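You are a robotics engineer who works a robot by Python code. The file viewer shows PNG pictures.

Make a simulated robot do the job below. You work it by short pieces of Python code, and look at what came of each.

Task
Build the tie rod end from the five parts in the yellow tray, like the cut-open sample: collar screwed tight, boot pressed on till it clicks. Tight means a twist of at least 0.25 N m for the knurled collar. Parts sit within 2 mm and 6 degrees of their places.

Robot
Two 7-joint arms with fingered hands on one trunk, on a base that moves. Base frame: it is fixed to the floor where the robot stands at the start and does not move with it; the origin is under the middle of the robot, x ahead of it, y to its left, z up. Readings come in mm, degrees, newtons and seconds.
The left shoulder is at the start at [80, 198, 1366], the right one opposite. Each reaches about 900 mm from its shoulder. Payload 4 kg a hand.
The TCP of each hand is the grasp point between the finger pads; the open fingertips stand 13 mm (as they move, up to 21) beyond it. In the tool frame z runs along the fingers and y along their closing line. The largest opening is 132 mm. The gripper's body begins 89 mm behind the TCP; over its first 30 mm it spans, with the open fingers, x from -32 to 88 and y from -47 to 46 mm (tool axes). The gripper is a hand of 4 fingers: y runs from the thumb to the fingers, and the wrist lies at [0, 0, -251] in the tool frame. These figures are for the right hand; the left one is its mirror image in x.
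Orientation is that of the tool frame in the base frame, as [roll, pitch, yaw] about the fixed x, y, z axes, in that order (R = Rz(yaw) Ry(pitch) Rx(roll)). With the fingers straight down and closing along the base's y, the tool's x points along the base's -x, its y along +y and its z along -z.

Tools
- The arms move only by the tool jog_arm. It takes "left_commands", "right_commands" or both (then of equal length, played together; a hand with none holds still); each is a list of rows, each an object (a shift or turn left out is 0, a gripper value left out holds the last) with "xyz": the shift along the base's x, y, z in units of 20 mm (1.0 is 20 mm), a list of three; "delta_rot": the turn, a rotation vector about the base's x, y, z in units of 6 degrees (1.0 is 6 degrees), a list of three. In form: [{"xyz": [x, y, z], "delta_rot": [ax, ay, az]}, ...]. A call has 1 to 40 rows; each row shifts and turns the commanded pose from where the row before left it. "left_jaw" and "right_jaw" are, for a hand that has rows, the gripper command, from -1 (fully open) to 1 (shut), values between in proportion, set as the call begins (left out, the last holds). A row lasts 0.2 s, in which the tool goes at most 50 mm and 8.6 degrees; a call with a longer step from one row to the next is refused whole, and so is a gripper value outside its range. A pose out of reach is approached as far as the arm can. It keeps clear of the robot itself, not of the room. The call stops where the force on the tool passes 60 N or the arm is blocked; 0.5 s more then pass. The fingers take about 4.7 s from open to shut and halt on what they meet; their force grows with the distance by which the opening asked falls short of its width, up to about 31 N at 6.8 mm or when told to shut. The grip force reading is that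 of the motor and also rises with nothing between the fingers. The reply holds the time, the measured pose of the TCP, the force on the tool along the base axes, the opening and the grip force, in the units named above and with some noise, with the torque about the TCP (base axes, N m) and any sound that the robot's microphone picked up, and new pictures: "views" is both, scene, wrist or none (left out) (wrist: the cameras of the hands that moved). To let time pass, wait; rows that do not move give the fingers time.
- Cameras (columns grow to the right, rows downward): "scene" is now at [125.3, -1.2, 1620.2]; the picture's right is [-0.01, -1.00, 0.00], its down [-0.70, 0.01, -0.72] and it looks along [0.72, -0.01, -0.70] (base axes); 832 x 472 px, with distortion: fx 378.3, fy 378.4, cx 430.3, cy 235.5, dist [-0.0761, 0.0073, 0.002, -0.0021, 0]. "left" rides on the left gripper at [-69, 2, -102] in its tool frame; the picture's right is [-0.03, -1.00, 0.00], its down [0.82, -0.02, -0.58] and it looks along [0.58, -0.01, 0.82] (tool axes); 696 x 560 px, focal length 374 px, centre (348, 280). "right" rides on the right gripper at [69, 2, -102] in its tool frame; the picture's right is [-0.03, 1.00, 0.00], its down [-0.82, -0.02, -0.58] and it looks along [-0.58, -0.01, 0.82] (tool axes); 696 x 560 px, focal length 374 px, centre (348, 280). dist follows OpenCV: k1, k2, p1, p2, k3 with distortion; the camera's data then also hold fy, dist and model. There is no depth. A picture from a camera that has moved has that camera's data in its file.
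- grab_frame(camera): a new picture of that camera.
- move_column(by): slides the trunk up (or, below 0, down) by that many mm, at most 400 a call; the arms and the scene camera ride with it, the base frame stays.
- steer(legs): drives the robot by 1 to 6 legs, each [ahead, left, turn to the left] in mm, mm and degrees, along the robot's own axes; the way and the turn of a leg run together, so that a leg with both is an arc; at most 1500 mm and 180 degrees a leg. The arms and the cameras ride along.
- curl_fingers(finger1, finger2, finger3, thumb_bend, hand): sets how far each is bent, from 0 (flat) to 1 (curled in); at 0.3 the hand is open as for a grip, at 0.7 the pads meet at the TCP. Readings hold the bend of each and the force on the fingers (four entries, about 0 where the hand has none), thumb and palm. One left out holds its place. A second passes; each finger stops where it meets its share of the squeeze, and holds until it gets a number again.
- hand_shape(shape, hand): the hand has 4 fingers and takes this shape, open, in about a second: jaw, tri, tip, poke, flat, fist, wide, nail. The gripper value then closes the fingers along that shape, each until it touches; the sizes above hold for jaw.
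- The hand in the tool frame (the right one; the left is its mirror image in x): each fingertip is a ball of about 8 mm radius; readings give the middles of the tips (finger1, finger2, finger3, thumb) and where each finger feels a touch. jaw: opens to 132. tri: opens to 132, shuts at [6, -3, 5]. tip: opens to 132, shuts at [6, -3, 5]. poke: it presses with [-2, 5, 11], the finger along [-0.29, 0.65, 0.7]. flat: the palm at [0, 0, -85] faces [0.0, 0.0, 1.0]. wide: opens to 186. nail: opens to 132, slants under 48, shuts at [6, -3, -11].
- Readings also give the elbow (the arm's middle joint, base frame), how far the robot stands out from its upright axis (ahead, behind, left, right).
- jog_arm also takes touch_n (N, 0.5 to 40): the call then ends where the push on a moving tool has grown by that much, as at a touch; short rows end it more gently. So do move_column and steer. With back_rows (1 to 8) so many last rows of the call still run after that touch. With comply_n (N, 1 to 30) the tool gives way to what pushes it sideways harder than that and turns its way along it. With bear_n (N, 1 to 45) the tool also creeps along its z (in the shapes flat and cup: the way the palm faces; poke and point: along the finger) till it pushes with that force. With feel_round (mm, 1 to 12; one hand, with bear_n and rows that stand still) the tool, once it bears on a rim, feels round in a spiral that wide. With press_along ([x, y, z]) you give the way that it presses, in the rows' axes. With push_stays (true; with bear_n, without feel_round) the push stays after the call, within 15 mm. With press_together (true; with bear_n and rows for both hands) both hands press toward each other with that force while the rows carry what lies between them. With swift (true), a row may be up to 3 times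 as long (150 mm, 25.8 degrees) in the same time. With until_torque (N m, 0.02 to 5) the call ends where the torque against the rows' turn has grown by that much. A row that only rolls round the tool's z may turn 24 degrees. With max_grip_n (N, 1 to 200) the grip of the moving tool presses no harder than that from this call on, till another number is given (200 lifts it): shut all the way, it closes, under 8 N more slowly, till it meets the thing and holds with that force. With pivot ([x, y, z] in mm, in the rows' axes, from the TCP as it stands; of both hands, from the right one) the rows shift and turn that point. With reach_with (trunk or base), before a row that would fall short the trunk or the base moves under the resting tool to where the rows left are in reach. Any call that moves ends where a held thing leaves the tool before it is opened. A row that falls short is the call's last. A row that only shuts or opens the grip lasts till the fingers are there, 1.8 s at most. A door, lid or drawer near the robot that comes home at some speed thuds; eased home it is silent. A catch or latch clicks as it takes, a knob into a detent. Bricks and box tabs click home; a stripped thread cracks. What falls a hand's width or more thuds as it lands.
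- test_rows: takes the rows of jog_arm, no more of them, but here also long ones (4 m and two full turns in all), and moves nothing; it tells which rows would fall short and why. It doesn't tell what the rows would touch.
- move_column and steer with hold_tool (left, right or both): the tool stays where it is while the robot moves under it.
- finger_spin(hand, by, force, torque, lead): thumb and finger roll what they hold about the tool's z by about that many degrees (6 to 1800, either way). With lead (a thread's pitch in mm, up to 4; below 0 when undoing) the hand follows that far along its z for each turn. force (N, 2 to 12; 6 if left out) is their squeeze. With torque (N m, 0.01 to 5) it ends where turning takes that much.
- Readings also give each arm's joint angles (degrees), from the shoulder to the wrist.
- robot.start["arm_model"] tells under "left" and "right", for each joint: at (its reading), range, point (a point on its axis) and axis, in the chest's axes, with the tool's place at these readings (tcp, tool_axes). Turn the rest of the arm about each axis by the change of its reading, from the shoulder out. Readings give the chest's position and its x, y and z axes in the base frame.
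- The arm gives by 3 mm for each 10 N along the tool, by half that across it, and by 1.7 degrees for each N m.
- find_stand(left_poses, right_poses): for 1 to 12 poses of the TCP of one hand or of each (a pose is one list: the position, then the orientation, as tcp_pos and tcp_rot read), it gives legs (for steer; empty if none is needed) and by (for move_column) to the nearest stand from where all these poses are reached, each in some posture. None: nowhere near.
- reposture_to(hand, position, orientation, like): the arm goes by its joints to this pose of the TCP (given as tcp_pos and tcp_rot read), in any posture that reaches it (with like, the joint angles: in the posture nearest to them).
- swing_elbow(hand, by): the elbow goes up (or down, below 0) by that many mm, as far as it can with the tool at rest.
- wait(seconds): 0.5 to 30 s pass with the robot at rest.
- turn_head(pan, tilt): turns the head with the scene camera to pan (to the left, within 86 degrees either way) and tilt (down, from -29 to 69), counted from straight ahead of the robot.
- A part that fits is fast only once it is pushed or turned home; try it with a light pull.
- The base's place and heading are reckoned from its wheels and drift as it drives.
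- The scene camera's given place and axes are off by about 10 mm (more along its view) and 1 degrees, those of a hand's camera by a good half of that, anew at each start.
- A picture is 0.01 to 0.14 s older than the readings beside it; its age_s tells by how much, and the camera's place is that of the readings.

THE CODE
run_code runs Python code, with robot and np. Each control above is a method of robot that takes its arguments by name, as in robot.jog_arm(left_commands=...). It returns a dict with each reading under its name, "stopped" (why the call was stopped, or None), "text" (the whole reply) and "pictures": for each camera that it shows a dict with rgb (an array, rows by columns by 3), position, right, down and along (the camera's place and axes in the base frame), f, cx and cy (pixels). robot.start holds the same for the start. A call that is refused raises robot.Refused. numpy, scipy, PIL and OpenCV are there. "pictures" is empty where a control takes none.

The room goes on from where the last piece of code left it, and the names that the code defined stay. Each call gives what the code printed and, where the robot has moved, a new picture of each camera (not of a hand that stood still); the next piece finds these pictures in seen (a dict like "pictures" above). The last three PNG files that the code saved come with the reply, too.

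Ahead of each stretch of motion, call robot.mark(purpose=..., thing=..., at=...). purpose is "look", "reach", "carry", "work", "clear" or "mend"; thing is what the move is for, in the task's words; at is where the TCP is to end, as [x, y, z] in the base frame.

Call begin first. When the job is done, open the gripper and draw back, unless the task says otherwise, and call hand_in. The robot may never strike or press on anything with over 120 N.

Request:
begin()

```text
The code runs in /workdir/runs/start0.
clock: 0.0
left_tcp_pos: [430.3, 158.0, 1027.3]
left_tcp_rot: [-180.0, 0.0, -180.0]
left_ft_force: [0.6, -0.2, -0.4]
left_wrist_torque: [0.0, 0.02, 0.0]
left_grip_width: 131.7
left_gripper_force: 0.0
left_shape: jaw
left_bend: [0.3, 0.3, 0.3, 0.3]
left_finger forces: [0.0, 0.1, 0.0, 0.1, 0.0, 0.0]
left_fingertips: [[-18.0, 74.3, 4.4], [17.4, 73.9, 4.9], [17.5, -74.3, 5.3], [-18.1, -74.4, 4.7]]
left_joint angles: [-6.4, -36.4, 95.2, 57.9, 110.7, 158.6, -152.9]
left_elbow: [139.9, 190.5, 1173.8]
right_tcp_pos: [427.2, -169.3, 1026.7]
right_tcp_rot: [-179.9, 0.0, 180.0]
right_ft_force: [0.5, -0.3, 0.0]
right_wrist_torque: [0.0, 0.03, 0.03]
right_grip_width: 131.9
right_gripper_force: 0.1
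right_shape: jaw
right_bend: [0.3, 0.3, 0.3, 0.3]
right_finger forces: [0.0, 0.0, 0.1, 0.0, 0.0, 0.0]
right_fingertips: [[17.8, 74.1, 5.0], [-17.8, 73.6, 5.3], [-18.3, -74.3, 5.1], [18.2, -73.7, 5.3]]
right_joint angles: [-4.7, -36.3, 92.5, 61.9, 105.8, 163.9, 20.5]
right_elbow: [140.4, -191.2, 1167.5]
trunk travel left (down, up): [-775.0, 65.0]
robot x, y, heading: [0.3, -1.1, 0.0]
stands out: [526.0, 275.0, 275.0, 275.0]
chest position: [2.4, -1.0, 1365.1]
chest axes: [[1.0, 0.0, -0.0014], [0.0, 1.0, 0.0], [0.0014, 0.0, 1.0]]
head pan, tilt: [-0.7, 44.0]
at 0 s; pictures: scene, right, left
```

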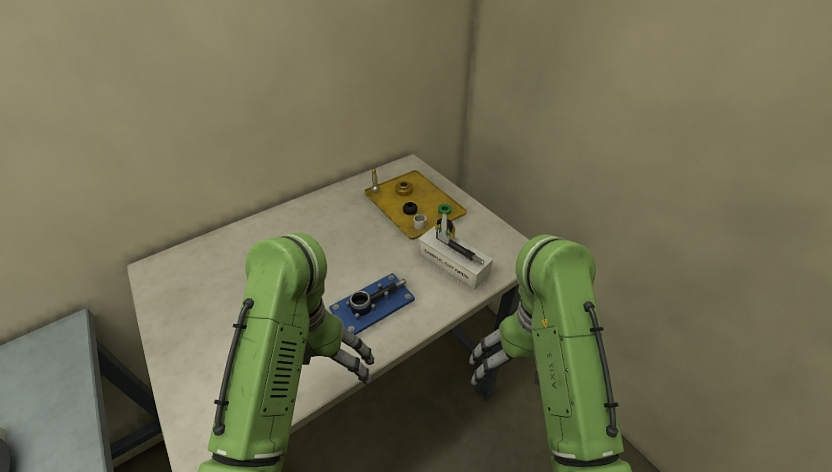

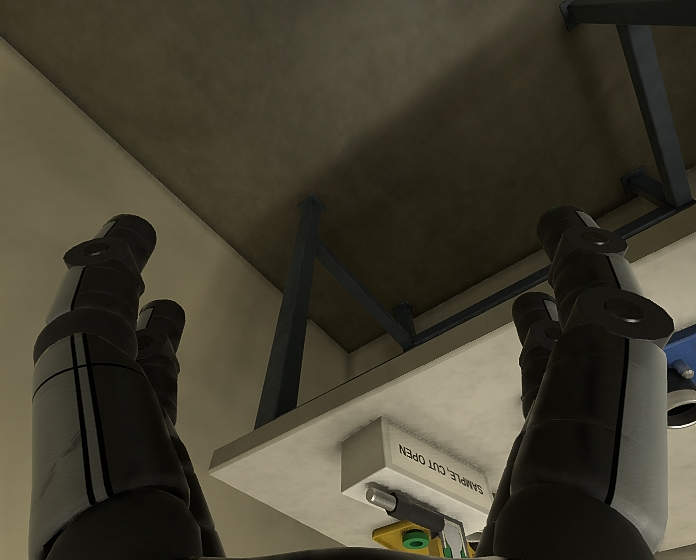

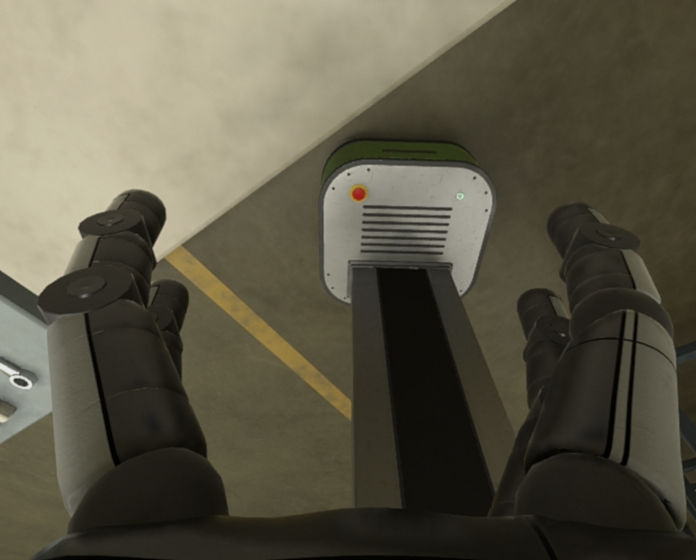

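```python
import numpy as np, cv2
from PIL import Image
S=robot.start
print(S.keys())
for k,p in S['pictures'].items():
    print(k,{a:b for a,b in p.items() if a!='rgb'})
print(S['arm_model'])
def crop(p,box,s,name):
    im=Image.fromarray(np.asarray(p['rgb']).astype(np.uint8)).crop(box)
    im=im.resize((int(im.width*s),int(im.height*s)),Image.BICUBIC); im.save(name)
crop(S['pictures']['scene'],(320,150,520,345),5,'a.png')
crop(S['pictures']['right'],(320,400,520,560),5,'b.png')
```

```text
dict_keys(['stopped', 'text', 'clock', 'left_tcp_pos', 'left_tcp_rot', 'left_ft_force', 'left_wrist_torque', 'left_grip_width', 'left_gripper_force', 'left_shape', 'left_bend', 'left_finger forces', 'left_fingertips', 'left_joint angles', 'left_elbow', 'right_tcp_pos', 'right_tcp_rot', 'right_ft_force', 'right_wrist_torque', 'right_grip_width', 'right_gripper_force', 'right_shape', 'right_bend', 'right_finger forces', 'right_fingertips', 'right_joint angles', 'right_elbow', 'trunk travel left (down, up)', 'robot x, y, heading', 'stands out', 'chest position', 'chest axes', 'head pan, tilt', 'pictures', 'arm_model'])
scene {'position': array([ 1.2530e+02, -1.2000e+00,  1.6202e+03]), 'right': array([-0.0128, -0.9999,  0.    ]), 'down': array([-0.696 ,  0.0089, -0.718 ]), 'along': array([ 0.7179, -0.0092, -0.6961]), 'f': 378.3, 'cx': 430.3, 'cy': 235.5, 'fy': 378.4, 'dist': array([-0.0761,  0.0073,  0.002 , -0.0021,  0.    ]), 'model': 'radial', 'age_s': 0.092}
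right {'position': array([ 357.5, -167.6, 1127.5]), 'right': array([2.490e-02, 9.997e-01, 6.000e-04]), 'down': array([ 0.8165, -0.0207,  0.577 ]), 'along': array([ 0.577 , -0.0139, -0.8166]), 'f': 373.9, 'cx': 348.0, 'cy': 280.0, 'age_s': 0.082}
left {'position': array([ 500.4,  159.1, 1128.7]), 'right': array([ 0.0242, -0.9997,  0.0011]), 'down': array([-0.8155, -0.0191,  0.5785]), 'along': array([-0.5783, -0.015 , -0.8158]), 'f': 373.9, 'cx': 348.0, 'cy': 280.0, 'age_s': 0.081}
{'left': {'at': [-6.4, -36.42, 95.19, 57.88, 110.69, 158.6, -152.92], 'range': [[-107.0, 107.0], [-66.0, 124.0], [-26.0, 95.0], [2.0, 147.0], [-164.0, 164.0], [-164.0, 164.0], [-172.0, 172.0]], 'point': [[77.9, 197.6, 100.3], [78.0, 197.6, 0.2], [-20.9, 208.7, -135.0], [140.5, 190.6, -191.1], [243.2, 179.1, -179.3], [427.4, 158.4, -86.0], [427.5, 158.4, -156.0]], 'axis': [[-0.0014, 0.0, 1.0], [-0.1114, -0.9938, -0.0001], [-0.1114, -0.9938, -0.0001], [-0.1114, -0.9938, -0.0001], [-0.8876, 0.0996, -0.4498], [-0.772, 0.3944, 0.4986], [-0.0021, 0.0, 1.0]], 'slides': [False, False, False, False, False, False, False], 'tcp': [427.9, 158.4, -337.4], 'tool_axes': [[-1.0, 0.0003, -0.0021], [0.0002, 1.0, 0.0], [0.0021, 0.0, -1.0]]}, 'right': {'at': [-4.67, -36.32, 92.53, 61.92, 105.82, 163.88, 20.5], 'range': [[-107.0, 107.0], [-66.0, 124.0], [-26.0, 95.0], [2.0, 147.0], [-164.0, 164.0], [-164.0, 164.0], [-172.0, 172.0]], 'point': [[77.9, -197.5, 100.3], [78.0, -197.5, 0.3], [-20.9, -205.6, -135.2], [138.2, -192.6, -198.4], [241.0, -184.2, -184.1], [423.2, -169.3, -86.0], [423.4, -169.3, -156.0]], 'axis': [[0.0014, 0.0, -1.0], [0.0814, -0.9967, 0.0001], [0.0814, -0.9967, 0.0001], [0.0814, -0.9967, 0.0001], [0.8784, 0.0718, 0.4726], [0.8126, 0.3031, -0.4979], [0.0027, 0.0002, -1.0]], 'slides': [False, False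, False, False, False, False, False], 'tcp': [423.9, -169.3, -337.3], 'tool_axes': [[-1.0, 0.0003, -0.0027], [0.0003, 1.0, 0.0002], [0.0027, 0.0002, -1.0]]}}
at 0 s; pictures: a.png, b.png
```

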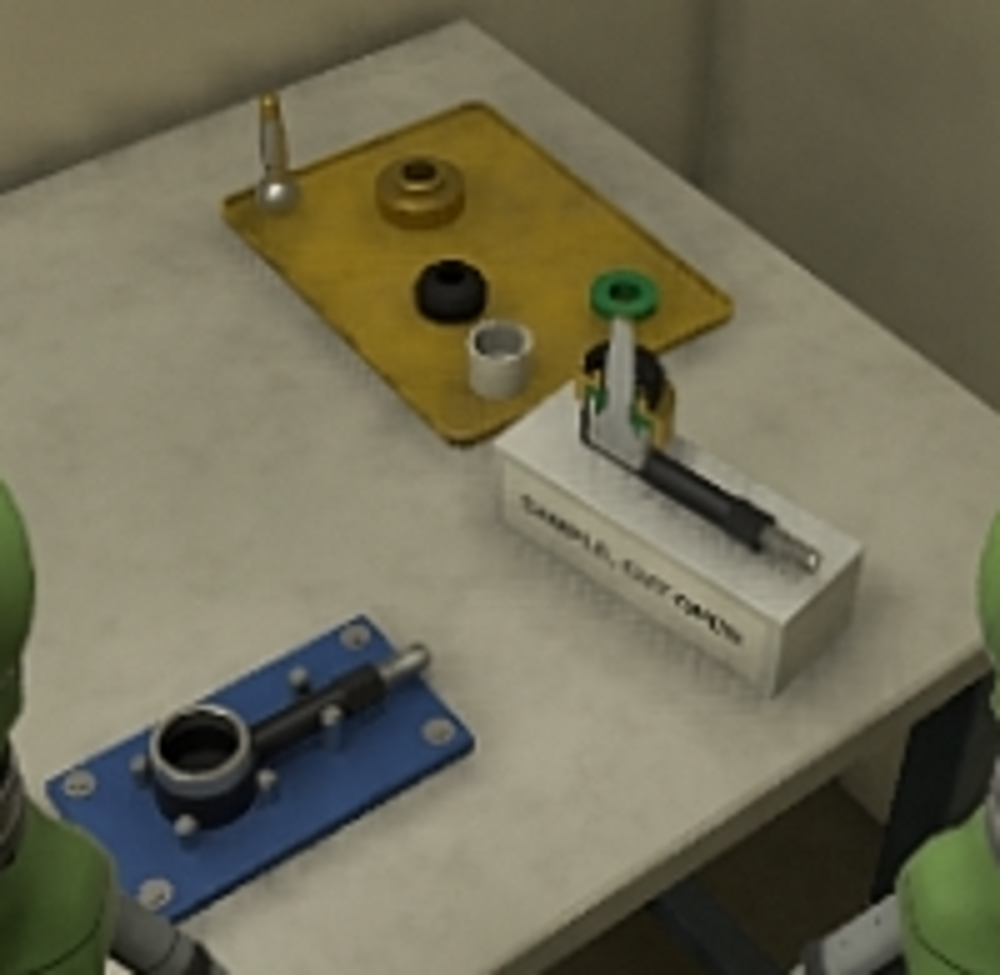

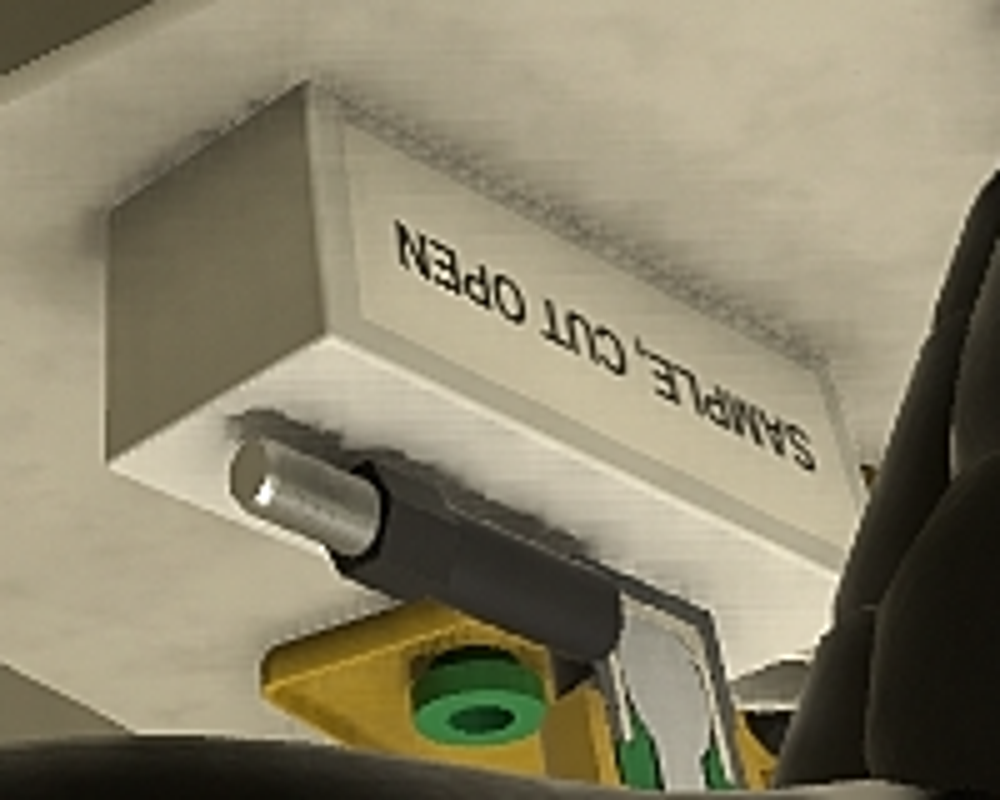

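```python
def ray(p,u,v):
    if 'dist' in p:
        K=np.array([[p['f'],0,p['cx']],[0,p.get('fy',p['f']),p['cy']],[0,0,1]])
        x,y=cv2.undistortPoints(np.array([[[u,v]]],float),K,np.array(p['dist']))[0,0]
    else:
        x=(u-p['cx'])/p['f'];y=(v-p['cy'])/p['f']
    d=np.array(p['along'])+x*np.array(p['right'])+y*np.array(p['down'])
    return np.array(p['position'],float),d/np.linalg.norm(d)
def atz(p,u,v,z):
    o,d=ray(p,u,v); return o+d*(z-o[2])/d[2]
def tri(*obs):
    A=np.zeros((3,3));b=np.zeros(3);rs=[]
    for p,u,v in obs:
        o,d=ray(p,u,v);M=np.eye(3)-np.outer(d,d);A+=M;b+=M@o;rs.append((o,M))
    X=np.linalg.solve(A,b)
    return X,[float(np.linalg.norm(M@(X-o))) for o,M in rs]
def proj(p,X):
    X=np.atleast_2d(X)-np.array(p['position'])
    c=np.stack([X@p['right'],X@p['down'],X@p['along']],1)
    if 'dist' in p:
        K=np.array([[p['f'],0,p['cx']],[0,p.get('fy',p['f']),p['cy']],[0,0,1]])
        return cv2.projectPoints(c,np.zeros(3),np.zeros(3),K,np.array(p['dist']))[0][:,0]
    return np.stack([p['cx']+p['f']*c[:,0]/c[:,2],p['cy']+p['f']*c[:,1]/c[:,2]],1)
np.set_printoptions(precision=2,suppress=True)
s0=S['pictures']['scene'];r0=S['pictures']['right'];l0=S['pictures']['left']
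sa=lambda x,y:(s0,320+x/5-.5,150+y/5-.5)
rb=lambda x,y:(r0,320+x/5-.5,400+y/5-.5)
print('box bottom near',tri(sa(773,695),rb(309,82)))
print('box top near',tri(sa(780,622),rb(330,337)))
print('box top right',tri(sa(863,548),rb(108,463)))
print('green',tri(sa(624,290),rb(480,715)))
print('table corner',atz(r0,211,472,860))
```

```text
box bottom near (array([ 713.9 , -129.07,  872.65]), [12.554452607963116, 12.554452607963169])
box top near (array([ 710.97, -128.39,  931.68]), [13.202077216254589, 13.202077216254576])
box top right (array([ 748.51, -172.5 ,  938.85]), [12.474787766230989, 12.474787766231005])
green (array([1010.62,  -68.06,  888.28]), [14.534402271447956, 14.534402271447858])
table corner [ 864.8  -368.45  860.  ]
at 0 s; pictures: none, as the robot has not moved
```

```python
for n,(u,v) in dict(tl=(128,265),tr=(413,154),nr=(530,238),e1=(415,350),e2=(310,417),e3=(515,281),l2=(171,470)).items(): print(n,atz(s0,u,v,870))
for n,(x,y,z) in dict(hous=(200,742,910),stud=(278,195,885),collar=(420,200,880),boot=(451,300,880),cup=(500,378,872),green=(624,290,885),sample=(620,440,950),t1=(222,207,875),t2=(480,100,875),t3=(735,310,875),t4=(455,445,875)).items(): print(n,atz(*sa(x,y),z))
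print(atz(l0,520,0,870),atz(l0,165,250,870))
```

```text
tl [794.9  822.65 870.  ]
tr [1331.16   46.94  870.  ]
nr [ 885.35 -295.08  870.  ]
e1 [541.01  26.68 870.  ]
e2 [398.22 227.61 870.  ]
e3 [ 729.98 -224.83  870.  ]
l2 [298.29 463.81 870.  ]
hous [652.84 155.6  910.  ]
stud [1102.74  163.51  885.  ]
collar [1102.59   72.54  880.  ]
boot [1002.54   49.91  880.  ]
cup [941.02  19.93 872.  ]
green [1004.68  -54.85  885.  ]
sample [808.79 -43.38 950.  ]
t1 [1103.84  200.86  875.  ]
t2 [1222.89   35.91  875.  ]
t3 [ 997.03 -122.22  875.  ]
t4 [882.46  44.67 875.  ]
[509.42  63.67 870.  ] [343.06 301.78 870.  ]
at 0 s; pictures: none, as the robot has not moved
```

```python
from scipy.spatial.transform import Rotation as Rot
P=dict(hous=[653,156,905],stud=[1103,163,930],collar=[1103,72,885],boot=[1002,50,885],cup=[941,20,890],green=[1005,-55,885])
r=robot.find_stand(right_poses=[v+[180,0,-160] for v in P.values()]+[[653,156,1020,180,0,-160],[1103,163,1020,180,0,-160]])
print(r['text'])
cur=np.array(S['right_tcp_pos'])
for tgt in [(300,-100,900),(300,-100,1030),(260,-100,900),(260,-100,1030),(650,-300,890),(680,-300,930),(700,-300,930),(700,-300,1030),(720,-300,930)]:
    r=robot.test_rows(right_commands=[{'xyz':list((np.array(tgt)-cur)/20)}])
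    print(tgt,r['text'])
for z in (150,200,250,300): print(z,atz(l0,410,165,z),atz(l0,400,262,z),atz(l0,322,200,z),atz(l0,494,200,z))
print([atz(r0,u,v,0) for u,v in [(308,203),(350,352),(0,40),(568,12),(630,182),(403,310)]])
```

```text
legs: [[525.0, 0.0, 0.0], [0.0, 0.0, 30.0]]
by: 0.0
(300, -100, 900) every row is in reach
right fingertips at the last pose, as now bent (base frame): [[281.0, -26.0, 896.0], [317.0, -26.0, 896.0], [317.0, -174.0, 896.0], [281.0, -174.0, 896.0]]
(300, -100, 1030) right hand would fall short: row 1 (row 1: joint 3, 6 at its end (1 is at the shoulder); short by 85.0 mm and 0.0 degrees; the last pose is in reach with the trunk moved by 50.0 mm; with reach_with the robot looks for a place from which the rows are in reach)
right fingertips at the last pose, as now bent (base frame): [[281.0, -26.0, 1026.0], [317.0, -26.0, 1026.0], [317.0, -174.0, 1026.0], [281.0, -174.0, 1026.0]]
(260, -100, 900) every row is in reach
right fingertips at the last pose, as now bent (base frame): [[241.0, -26.0, 896.0], [277.0, -26.0, 896.0], [277.0, -174.0, 896.0], [241.0, -174.0, 896.0]]
(260, -100, 1030) right hand would fall short: row 1 (row 1: joint 2, 3, 6 at its end (1 is at the shoulder); short by 58.0 mm and 0.0 degrees; the last pose is in reach with the trunk moved by 50.0 mm; with reach_with the robot looks for a place from which the rows are in reach)
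right fingertips at the last pose, as now bent (base frame): [[241.0, -26.0, 1026.0], [277.0, -26.0, 1026.0], [277.0, -174.0, 1026.0], [241.0, -174.0, 1026.0]]
(650, -300, 890) every row is in reach
right fingertips at the last pose, as now bent (base frame): [[631.0, -226.0, 886.0], [667.0, -226.0, 886.0], [667.0, -374.0, 886.0], [631.0, -374.0, 886.0]]
(680, -300, 930) every row is in reach
right fingertips at the last pose, as now bent (base frame): [[661.0, -226.0, 926.0], [697.0, -226.0, 926.0], [697.0, -374.0, 926.0], [661.0, -374.0, 926.0]]
(700, -300, 930) right hand would fall short: row 1 (row 1: the arm is stretched; short by 7.0 mm and 0.0 degrees; the last pose is in reach with the trunk moved by -50.0 mm; with reach_with the robot looks for a place from which the rows are in reach)
right fingertips at the last pose, as now bent (base frame): [[681.0, -226.0, 926.0], [717.0, -226.0, 926.0], [717.0, -374.0, 926.0], [681.0, -374.0, 926.0]]
(700, -300, 1030) every row is in reach
right fingertips at the last pose, as now bent (base frame): [[681.0, -226.0, 1026.0], [717.0, -226.0, 1026.0], [717.0, -374.0, 1026.0], [681.0, -374.0, 1026.0]]
(720, -300, 930) right hand would fall short: row 1 (row 1: the arm is stretched; short by 28.0 mm and 0.0 degrees; the last pose is in reach with the trunk moved by -150.0 mm; with reach_with the robot looks for a place from which the rows are in reach)
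right fingertips at the last pose, as now bent (base frame): [[701.0, -226.0, 926.0], [737.0, -226.0, 926.0], [737.0, -374.0, 926.0], [701.0, -374.0, 926.0]]
150 [181.77 -13.18 150.  ] [-121.14  -18.56  150.  ] [ 78.05 220.14 150.  ] [  89.43 -259.08  150.  ]
200 [198.05  -4.38 200.  ] [-89.38  -9.48 200.  ] [ 99.63 217.02 200.  ] [ 110.42 -237.71  200.  ]
250 [214.33   4.42 250.  ] [-57.63  -0.4  250.  ] [121.21 213.9  250.  ] [ 131.42 -216.35  250.  ]
300 [230.6   13.22 300.  ] [-25.88   8.67 300.  ] [142.78 210.78 300.  ] [ 152.41 -194.98  300.  ]
[array([ 847.06, -308.11,    0.  ]), array([1531.15, -187.64,    0.  ]), array([  385.72, -1051.6 ,     0.  ]), array([363.38, 372.53,   0.  ]), array([802.46, 701.31,   0.  ]), array([1303.42,   24.89,    0.  ])]
at 0 s; pictures: scene
```

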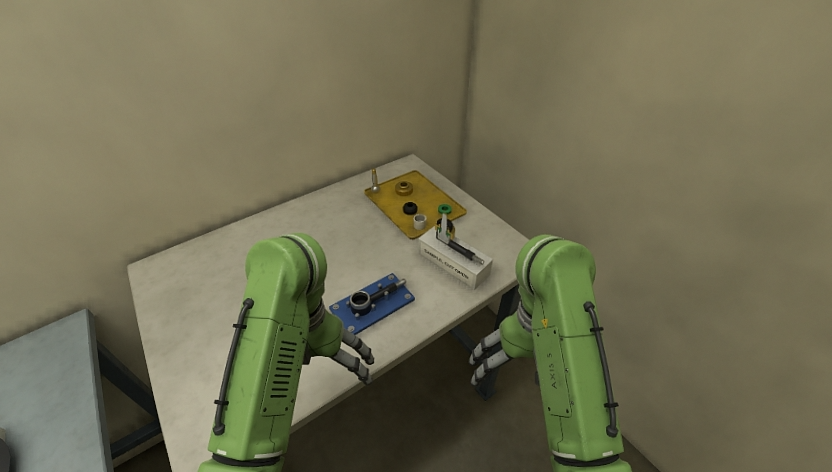

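```python
def FK(q,side='right'):
    m=S['arm_model'][side]
    R=np.eye(3);t=np.zeros(3)
    for i in range(7):
        Ri=Rot.from_rotvec(np.radians(q[i]-m['at'][i])*np.array(m['axis'][i])/np.linalg.norm(m['axis'][i])).as_matrix()
        p=np.array(m['point'][i]); t=R@(p-Ri@p)+t; R=R@Ri
    return R@np.array(m['tcp'])+t, R@np.array(m['tool_axes']).T
for z in (815,850,880,910,945,980,1010,1050):
    ok=[]
    for rr in list(range(160,380,20))+list(range(520,660,20)):
        r=robot.test_rows(right_commands=[{'xyz':list((np.array([80+rr,-198,z])-cur)/20)}])
        if r['text'].startswith('every'): ok.append(rr)
    print(z,ok)
for z in (330,360,390,420): print(z,atz(l0,410,165,z),atz(l0,400,262,z),atz(l0,322,200,z),atz(l0,494,200,z))
print([ (z,atz(l0,402,505,z),atz(l0,478,505,z)) for z in (700,750,800,850)])
```

```text
815 [160, 180, 200, 220, 240, 260, 280, 300, 320, 340, 360, 520, 540, 560]
850 [160, 180, 200, 220, 240, 260, 280, 300, 320, 340, 360, 520, 540, 560, 580]
880 [160, 180, 200, 220, 240, 260, 280, 300, 320, 340, 360, 520, 540, 560, 580, 600]
910 [160, 180, 200, 220, 240, 260, 280, 300, 320, 340, 360, 520, 540, 560, 580, 600]
945 [160, 180, 200, 220, 240, 260, 280, 300, 320, 340, 360, 520, 540, 560, 580, 600, 620]
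980 [160, 180, 200, 220, 240, 260, 280, 300, 320, 340, 360, 520, 540, 560, 580, 600, 620]
1010 [220, 240, 260, 280, 300, 320, 340, 360, 520, 540, 560, 580, 600, 620, 640]
1050 [520, 540, 560, 580, 600, 620, 640]
330 [240.37  18.5  330.  ] [ -6.83  14.12 330.  ] [155.73 208.91 330.  ] [ 165.01 -182.17  330.  ]
360 [250.14  23.78 360.  ] [ 12.23  19.56 360.  ] [168.68 207.04 360.  ] [ 177.61 -169.35  360.  ]
390 [259.9   29.07 390.  ] [ 31.28  25.01 390.  ] [181.62 205.17 390.  ] [ 190.21 -156.53  390.  ]
420 [269.67  34.35 420.  ] [ 50.33  30.46 420.  ] [194.57 203.3  420.  ] [ 202.8  -143.71  420.  ]
[(700, array([-476.67,    2.41,  700.  ]), array([-472.62, -184.08,  700.  ])), (750, array([-362.71,   20.69,  750.  ]), array([-359.14, -144.05,  750.  ])), (800, array([-248.75,   38.96,  800.  ]), array([-245.65, -104.03,  800.  ])), (850, array([-134.8 ,   57.24,  850.  ]), array([-132.17,  -64.  ,  850.  ]))]
at 0 s; pictures: scene
```

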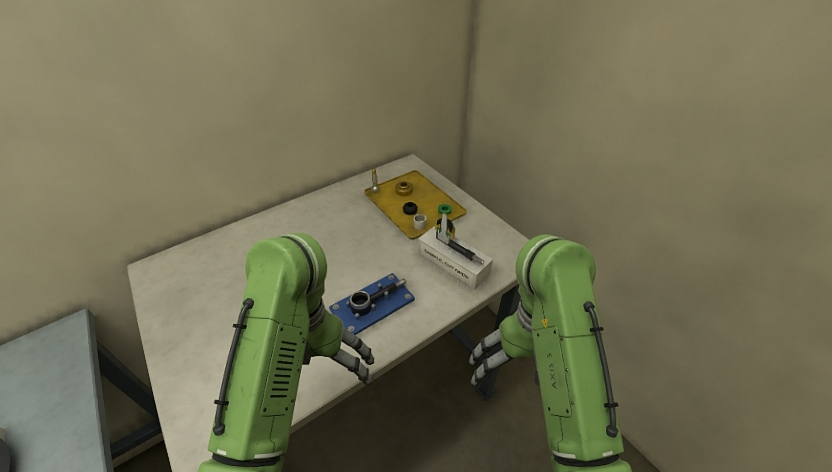

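```python
b=atz(*sa(615,455),935); o,d=ray(*sa(622,318)); print('sample top',b,o+d*(b[0]-o[0])/d[0])
robot.mark(purpose='reach',thing='parts in the yellow tray',at=[827,173,1090])
r=robot.move_column(by=62)
print(r['stopped'],r['right_tcp_pos'])
LEG=np.array([376.5,-227.2,50])
r=robot.steer(legs=[list(LEG*0.55)])
print(r['text'])
r1=robot.grab_frame(camera='right')['pictures']['right']
Image.fromarray(r1['rgb']).rotate(180).resize((1392,1120),Image.BICUBIC).save('a.png')
```

```text
sample top [813.13 -41.34 935.  ] [ 813.13  -42.64 1027.68]
None [426.8, -170.1, 1088.2]
clock: 3.7
left_tcp_pos: [537.6, 267.1, 1088.7]
left_tcp_rot: [-180.0, -0.1, -153.0]
left_ft_force: [1.2, -0.2, 0.6]
left_wrist_torque: [-0.01, -0.01, 0.01]
left_grip_width: 131.7
left_gripper_force: 0.1
left_shape: jaw
left_bend: [0.3, 0.3, 0.3, 0.3]
left_finger forces: [0.0, 0.0, 0.0, 0.1, 0.0, 0.0]
left_fingertips: [[-18.0, 74.3, 4.4], [17.4, 73.9, 4.9], [17.5, -74.3, 5.3], [-18.1, -74.4, 4.7]]
left_joint angles: [-6.4, -36.9, 96.3, 57.2, 110.6, 158.7, -153.0]
left_elbow: [263.7, 164.2, 1235.8]
right_tcp_pos: [682.7, -26.5, 1087.9]
right_tcp_rot: [-179.9, -0.3, -152.9]
right_ft_force: [0.6, 0.0, 0.5]
right_wrist_torque: [0.02, 0.01, 0.01]
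right_grip_width: 131.9
right_gripper_force: 0.0
right_shape: jaw
right_bend: [0.3, 0.3, 0.3, 0.3]
right_finger forces: [0.0, 0.1, 0.0, 0.1, 0.0, 0.0]
right_fingertips: [[17.8, 74.1, 5.0], [-17.8, 73.6, 5.3], [-18.3, -74.3, 5.1], [18.2, -73.7, 5.3]]
right_joint angles: [-4.7, -36.8, 93.8, 61.0, 106.1, 163.5, 20.8]
right_elbow: [437.8, -177.1, 1227.7]
trunk travel left (down, up): [-835.0, 5.0]
robot x, y, heading: [225.3, -70.6, 27.3]
stands out: [527.0, 275.0, 275.0, 275.0]
chest position: [229.4, -70.5, 1424.6]
chest axes: [[0.8899, 0.4561, -0.003], [-0.4561, 0.8899, 0.0005], [0.0029, 0.0009, 1.0]]
head pan, tilt: [-0.7, 44.0]
at 4 s; pictures: scene, right, left, a.png
```

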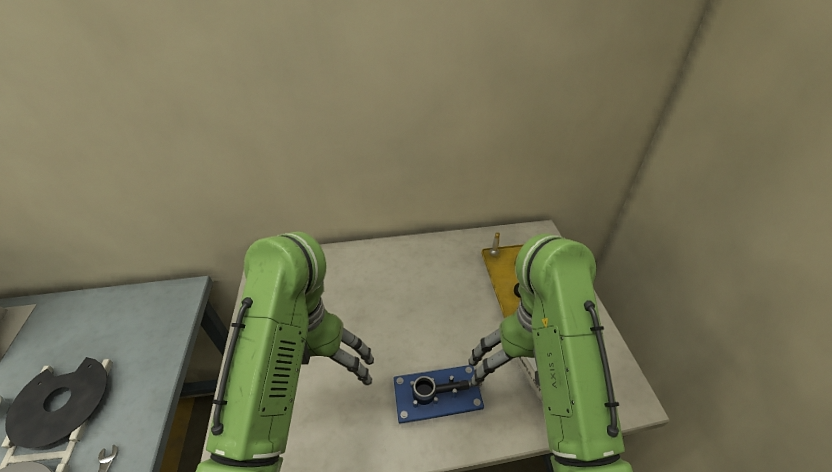

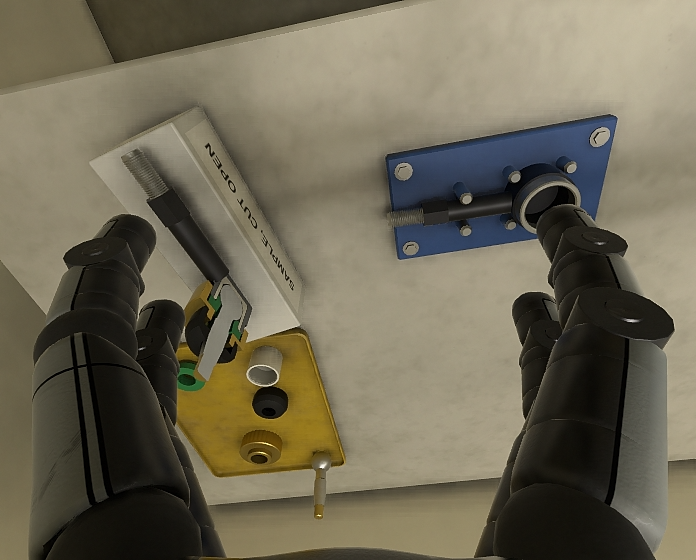

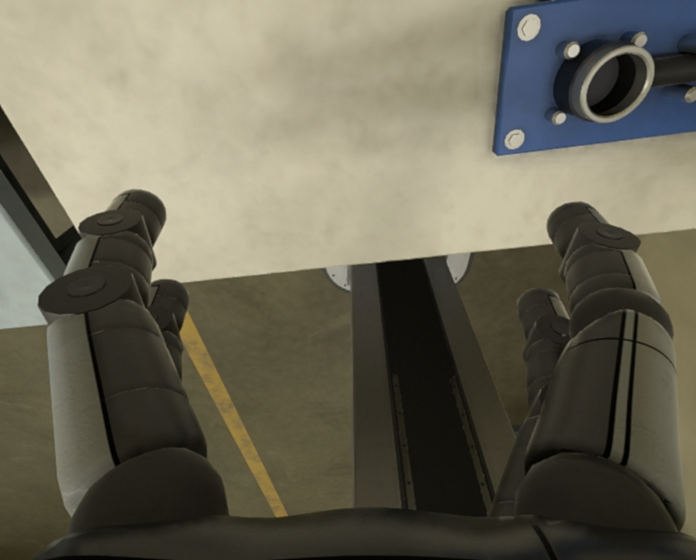

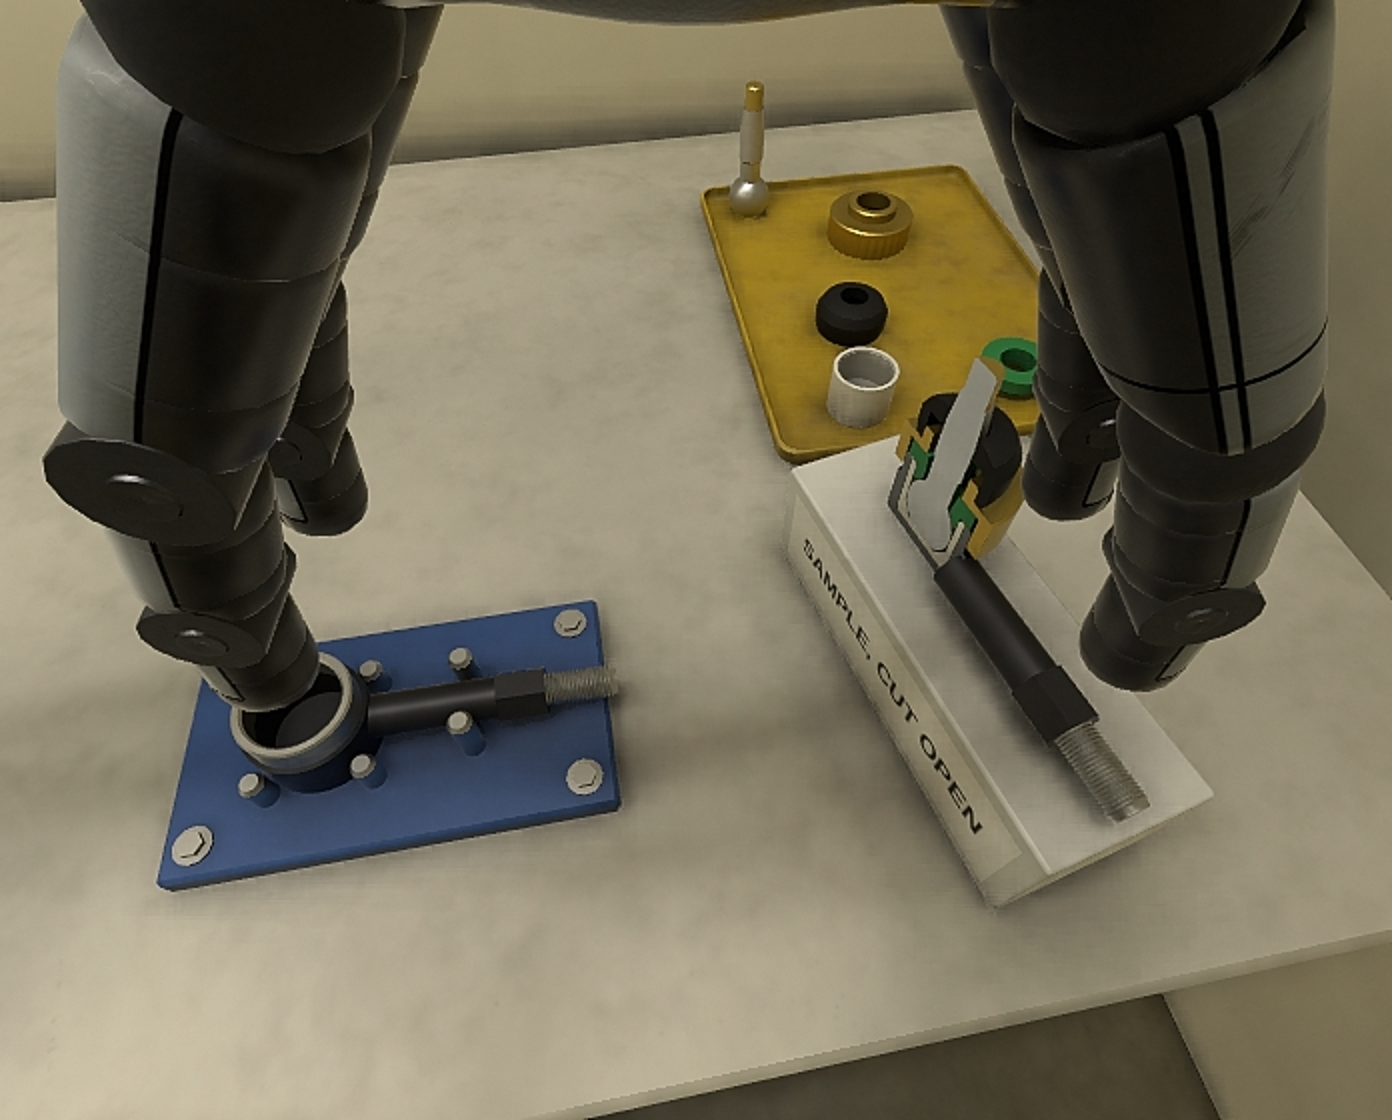

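```python
def grab(cam,n=6):
    ps=[robot.grab_frame(camera=cam)['pictures'][cam] for _ in range(n)]
    p=dict(ps[-1]); p['rgb']=np.mean([q['rgb'].astype(np.float32) for q in ps],0).round().astype(np.uint8)
    for k in ('position','right','down','along'): p[k]=np.mean([q[k] for q in ps],0)
    p['sd']=np.std([q['position'] for q in ps],0)
    return p
r1=grab('right');l1=grab('left');s1=grab('scene')
print(r1['position'],r1['sd'])
ra=lambda x,y:(r1,695-(x/2-.25),559-(y/2-.25))
c1=tri(rb(330,337),ra(1051,874));c2=tri(rb(108,463),ra(1214,794));c0=tri(rb(309,82),ra(999,906))
print(c0,c1,c2)
zt=(c1[0][2]+c2[0][2])/2
c3=atz(*ra(790,472),zt);print(c3)
print('green',tri(rb(480,715),ra(1017,358)))
a=atz(*ra(888,505),zt);b=atz(*ra(937,570),zt);print(a,b,np.linalg.norm(a-b))
ex=(c1[0]-c3);ex[2]=0;ex/=np.linalg.norm(ex);print(ex)
def rect(p,O,e1,e2,rng1,rng2,s,gamma=1):
    A,B=np.meshgrid(np.arange(rng1[0],rng1[1],1/s),np.arange(rng2[1],rng2[0],-1/s))
    X=np.array(O)+A.reshape(-1,1)*np.array(e1)+B.reshape(-1,1)*np.array(e2)
    uv=proj(p,X).reshape(A.shape+(2,)).astype(np.float32)
    im=cv2.remap(p['rgb'],uv[...,0],uv[...,1],cv2.INTER_CUBIC)
    return (255*(im/255.)**gamma).astype(np.uint8)
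O=(a+b)/2
ims=[rect(p,O,ex,[0,0,1],(-40,40),(-10,100),9,.8) for p in (r1,r0)]
im=np.ascontiguousarray(np.hstack(ims))
for z in range(0,100,10):
    cv2.line(im,(0,(100-z)*9),(40,(100-z)*9),(255,0,0),1);cv2.putText(im,str(z),(42,(100-z)*9+4),0,.5,(255,0,0))
Image.fromarray(im).save('a.png')
im=Image.fromarray(r1['rgb']).crop((160,330,350,525)).rotate(180);im.resize((im.width*6,im.height*6),Image.BICUBIC).save('b.png')
```

```text
[ 621.   -56.8 1188.9] [0. 0. 0.]
(array([ 723.11, -139.09,  874.06]), [0.3226759807388723, 0.32267598073887643]) (array([ 721.74, -138.22,  931.95]), [1.4883743857943181, 1.4883743857944218]) (array([ 773.1 , -184.16,  931.09]), [1.3123862777214819, 1.3123862777216113])
[846.13   3.3  931.52]
green (array([1032.67,  -77.64,  886.36]), [1.1700190044029597, 1.1700190044028866])
[846.88 -42.92 931.52] [822.19 -71.74 931.52] 37.94917438248629
[-0.66 -0.75  0.  ]
at 4 s; pictures: a.png, b.png
```

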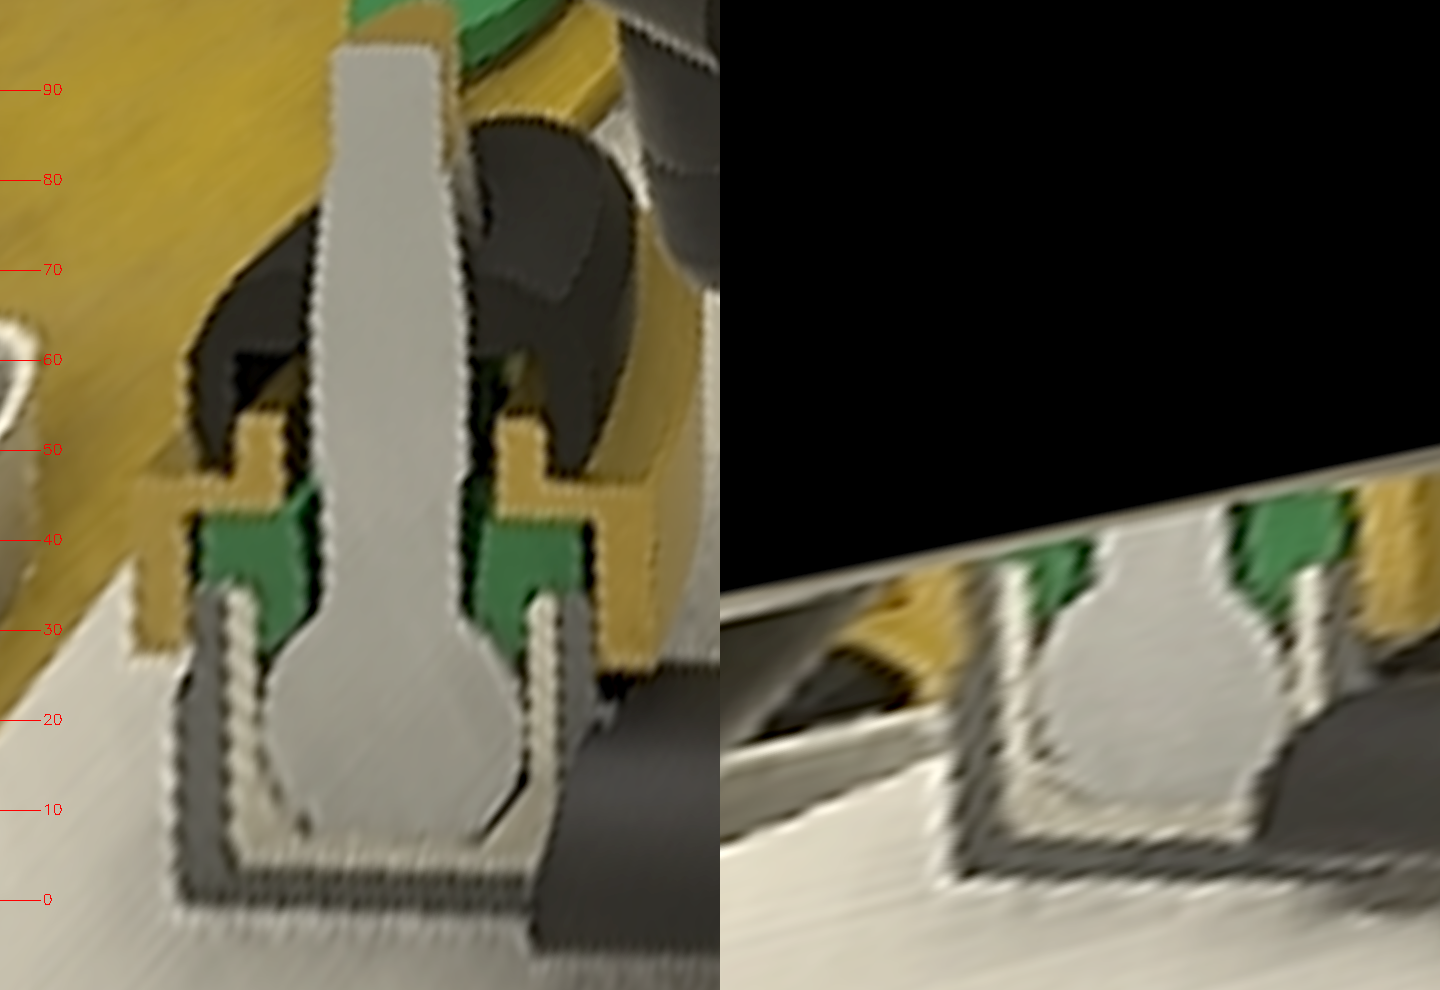

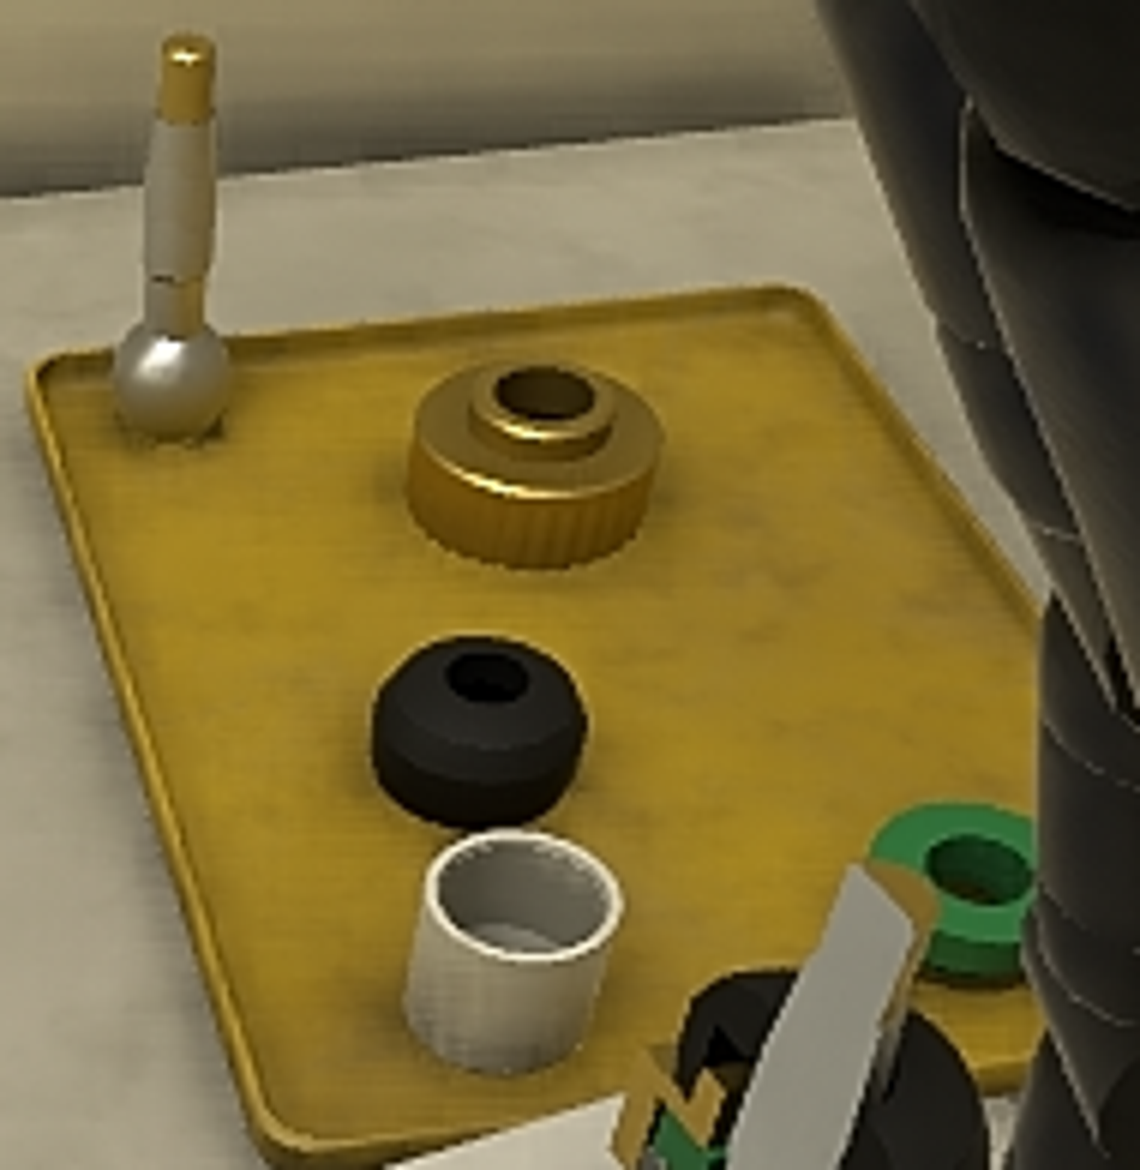

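```python
rc=lambda x,y:(r1,350-x/6-.5,525-y/6-.5)
ZT=875
E=dict(cup=atz(*rc(524,895),ZT+31),boot=atz(*rc(488,677),ZT+22),collar=atz(*rc(545,393),ZT+28),green=atz(*rc(981,869),ZT+15),stud=atz(*rc(171,380),ZT+12),hous=atz(*ra(297,706),ZT+40))
sh=np.array([423.5,-45.3])+Rot.from_euler('z',50,degrees=True).apply([80,-198,0])[:2]
for k,v in E.items(): print(k,v,np.linalg.norm(v[:2]-sh))
print(tri(ra(297,706),(l1,616,84)), sh)
```

```text
cup [959.74  -0.62 906.  ] 351.04495002881544
boot [1032.78   29.63  897.  ] 429.92762204592003
collar [1133.11   50.83  903.  ] 531.8186240094271
green [1026.1   -77.38  890.  ] 400.9320526648737
stud [1126.99  142.56  887.  ] 561.0943406052164
hous [662.35 136.58 915.  ] 250.43325768190442
(array([654.53, 130.18, 922.75]), [6.57640592543183, 6.576405925431767]) [ 626.6  -111.29]
at 4 s; pictures: none, as the robot has not moved
```

```python
r=robot.steer(legs=[list(LEG*0.45)])
print(r['stopped'],r['robot x, y, heading'],r['right_tcp_pos'],r['right_tcp_rot'],r['left_tcp_pos'],r['left_tcp_rot'])
robot.mark(purpose='look',thing='housing and tray',at=list(r['right_tcp_pos']))
r=robot.turn_head(pan=-25,tilt=62)
print(r['text'])
r2=grab('right');l2=grab('left');s2=grab('scene')
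LOG=[dict(r=r,right=r2,left=l2,scene=s2)]
```

```text
None [425.1, -50.7, 49.1] [828.6, 163.9, 1088.4] [180.0, -0.2, -131.0] [582.1, 381.3, 1088.6] [180.0, -0.2, -130.9]
clock: 7.3
left_tcp_pos: [581.1, 381.7, 1088.7]
left_tcp_rot: [180.0, -0.1, -130.9]
left_ft_force: [0.0, -0.7, -0.9]
left_wrist_torque: [-0.01, 0.0, 0.02]
left_grip_width: 131.7
left_gripper_force: 0.1
left_shape: jaw
left_bend: [0.3, 0.3, 0.3, 0.3]
left_finger forces: [0.0, 0.1, 0.0, 0.1, 0.0, 0.0]
left_fingertips: [[-18.0, 74.3, 4.4], [17.4, 73.9, 4.9], [17.5, -74.3, 5.3], [-18.1, -74.4, 4.7]]
left_joint angles: [-6.4, -36.7, 96.3, 57.1, 110.6, 158.7, -153.0]
left_elbow: [367.9, 183.3, 1237.4]
right_tcp_pos: [826.0, 164.4, 1087.8]
right_tcp_rot: [180.0, -0.1, -131.0]
right_ft_force: [-0.8, 0.2, 0.3]
right_wrist_torque: [0.01, 0.02, 0.01]
right_grip_width: 131.9
right_gripper_force: 0.0
right_shape: jaw
right_bend: [0.3, 0.3, 0.3, 0.3]
right_finger forces: [0.0, 0.0, 0.1, 0.0, 0.1, 0.0]
right_fingertips: [[17.8, 74.1, 5.0], [-17.8, 73.6, 5.3], [-18.3, -74.3, 5.1], [18.2, -73.7, 5.3]]
right_joint angles: [-4.7, -36.7, 93.7, 60.9, 106.2, 163.5, 20.9]
right_elbow: [654.5, -66.7, 1231.9]
trunk travel left (down, up): [-835.0, 5.0]
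robot x, y, heading: [424.9, -50.9, 49.1]
stands out: [526.0, 275.0, 275.0, 275.0]
chest position: [419.1, -46.6, 1424.6]
chest axes: [[0.6546, 0.756, -0.0017], [-0.756, 0.6546, 0.0], [0.0012, 0.0013, 1.0]]
head pan, tilt: [-25.1, 62.0]
at 7 s; pictures: scene, right, left
```

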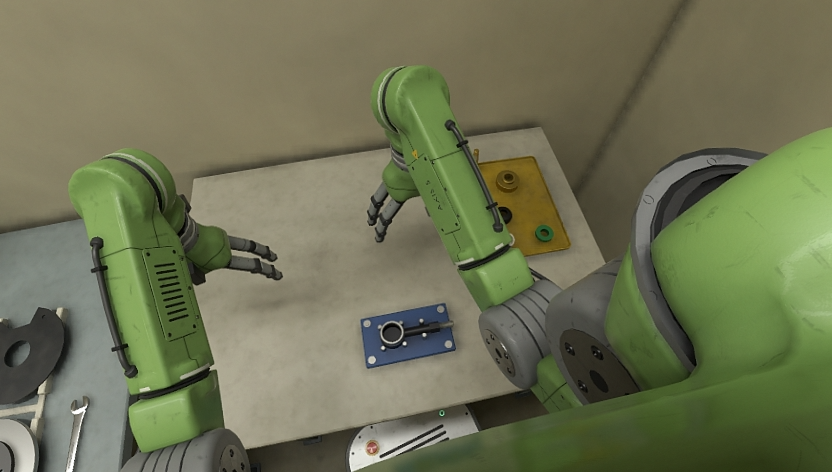

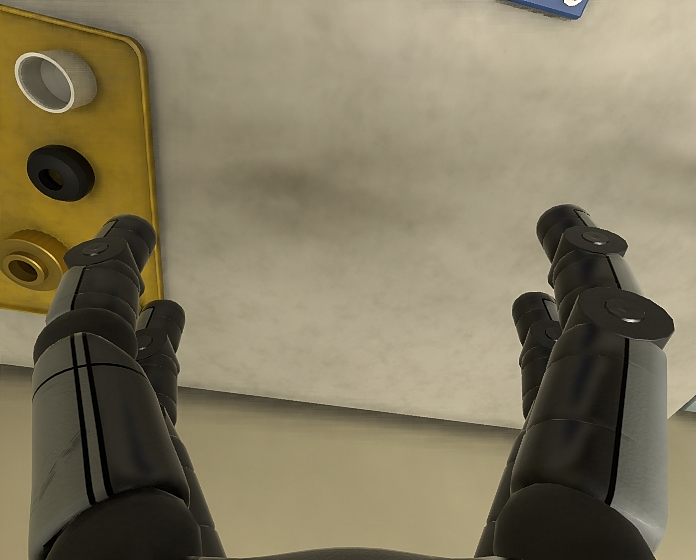

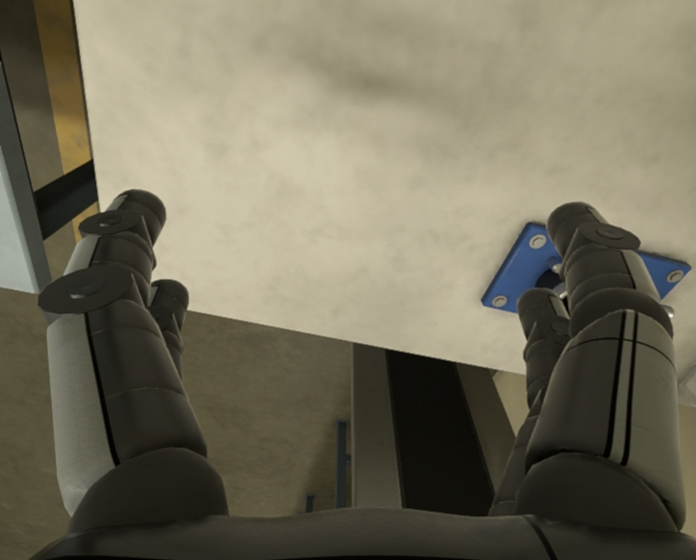

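```python
def RT(r,h='right'):
    return Rot.from_euler('xyz',r[h+'_tcp_rot'],degrees=True).as_matrix(),np.array(r[h+'_tcp_pos'],float)
def camR(p): 
    M=np.stack([p['right'],p['down'],p['along']],1); U,_,V=np.linalg.svd(M); return U@V
for h,p in (('right',r2),('left',l2)):
    R,t=RT(r,h); print(R.T@(p['position']-t)); print(np.round(R.T@camR(p),4).tolist())
    R,t=RT(S,h);p=S['pictures'][h]; print(R.T@(p['position']-t)); print(np.round(R.T@camR(p),4).tolist())
def circ(c,rad,n=72):
    a=np.linspace(0,2*np.pi,n+1); return np.array(c)+rad*np.stack([np.cos(a),np.sin(a),0*a],1)
def sph(p,c,rad,n=48):
    d=np.array(c)-p['position'];L=np.linalg.norm(d);d/=L
    e1=np.cross(d,[0.3,0.5,0.8]);e1/=np.linalg.norm(e1);e2=np.cross(d,e1)
    a=np.linspace(0,2*np.pi,n+1);return c-d*rad*rad/L+rad*np.sqrt(1-(rad/L)**2)*(np.outer(np.cos(a),e1)+np.outer(np.sin(a),e2))
def view(p,box,s,name=None,curves=(),gamma=1,grid=True):
    x0,y0,x1,y1=[int(b) for b in box]
    im=Image.fromarray(p['rgb']).crop((x0,y0,x1,y1)); im=np.array(im.resize((int(im.width*s),int(im.height*s)),Image.BICUBIC))
    im=np.ascontiguousarray((255*(im/255.)**gamma).astype(np.uint8))
    cols=[(255,0,0),(0,255,255),(255,0,255),(0,255,0),(255,255,0)]
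    for i,c in enumerate(curves):
        uv=(proj(p,c)-[x0,y0]+.5)*s-.5
        for q in uv:
            if np.all(np.abs(q)<1e4): cv2.circle(im,(int(round(q[0])),int(round(q[1]))),1,cols[i%5],-1)
    if grid:
        st=10 if s>=5 else (20 if s>=3 else 50)
        for u in range(-(-x0//st)*st,x1,st): X=int((u-x0+.5)*s);cv2.line(im,(X,0),(X,8),(255,0,0));cv2.putText(im,str(u),(X-12,20),0,.4,(255,0,0))
        for v in range(-(-y0//st)*st,y1,st): Y=int((v-y0+.5)*s);cv2.line(im,(0,Y),(8,Y),(255,0,0));cv2.putText(im,str(v),(10,Y+4),0,.4,(255,0,0))
    if name: Image.fromarray(im).save(name)
    return im
def tips(r,h='right'):
    R,t=RT(r,h); return np.array(r[h+'_fingertips'])@R.T+t
view(r2,(0,0,696,400),2,'a.png',[sph(r2,c,8) for c in tips(r)],.6)
view(l2,(0,100,696,400),2,'b.png',[sph(l2,c,8) for c in tips(r,'left')],.8)
print(atz(r2,44,82,906),atz(r2,51,179,897),atz(r2,21,270,903),atz(s2,391.5,332,915),atz(s2,544,232,890))
```

```text
[  68.75    1.61 -101.68]
[[-0.0255, -0.8161, -0.5774], [0.9997, -0.0223, -0.0126], [-0.0026, -0.5775, 0.8164]]
[  69.7     1.52 -100.8 ]
[[-0.0249, -0.8164, -0.5769], [0.9997, -0.0217, -0.0125], [-0.0023, -0.577, 0.8167]]
[ -68.35    0.62 -102.32]
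[[-0.0271, 0.8153, 0.5785], [-0.9996, -0.0221, -0.0156], [0.0001, -0.5787, 0.8156]]
[ -70.1    1.1 -101.4]
[[-0.0242, 0.8155, 0.5783], [-0.9997, -0.0191, -0.0149], [-0.0011, -0.5785, 0.8157]]
[954.92   2.41 906.  ] [1027.07   31.93  897.  ] [1129.11   51.88  903.  ] [637.07 147.07 915.  ] [990.74 -66.44 890.  ]
at 7 s; pictures: a.png, b.png
```

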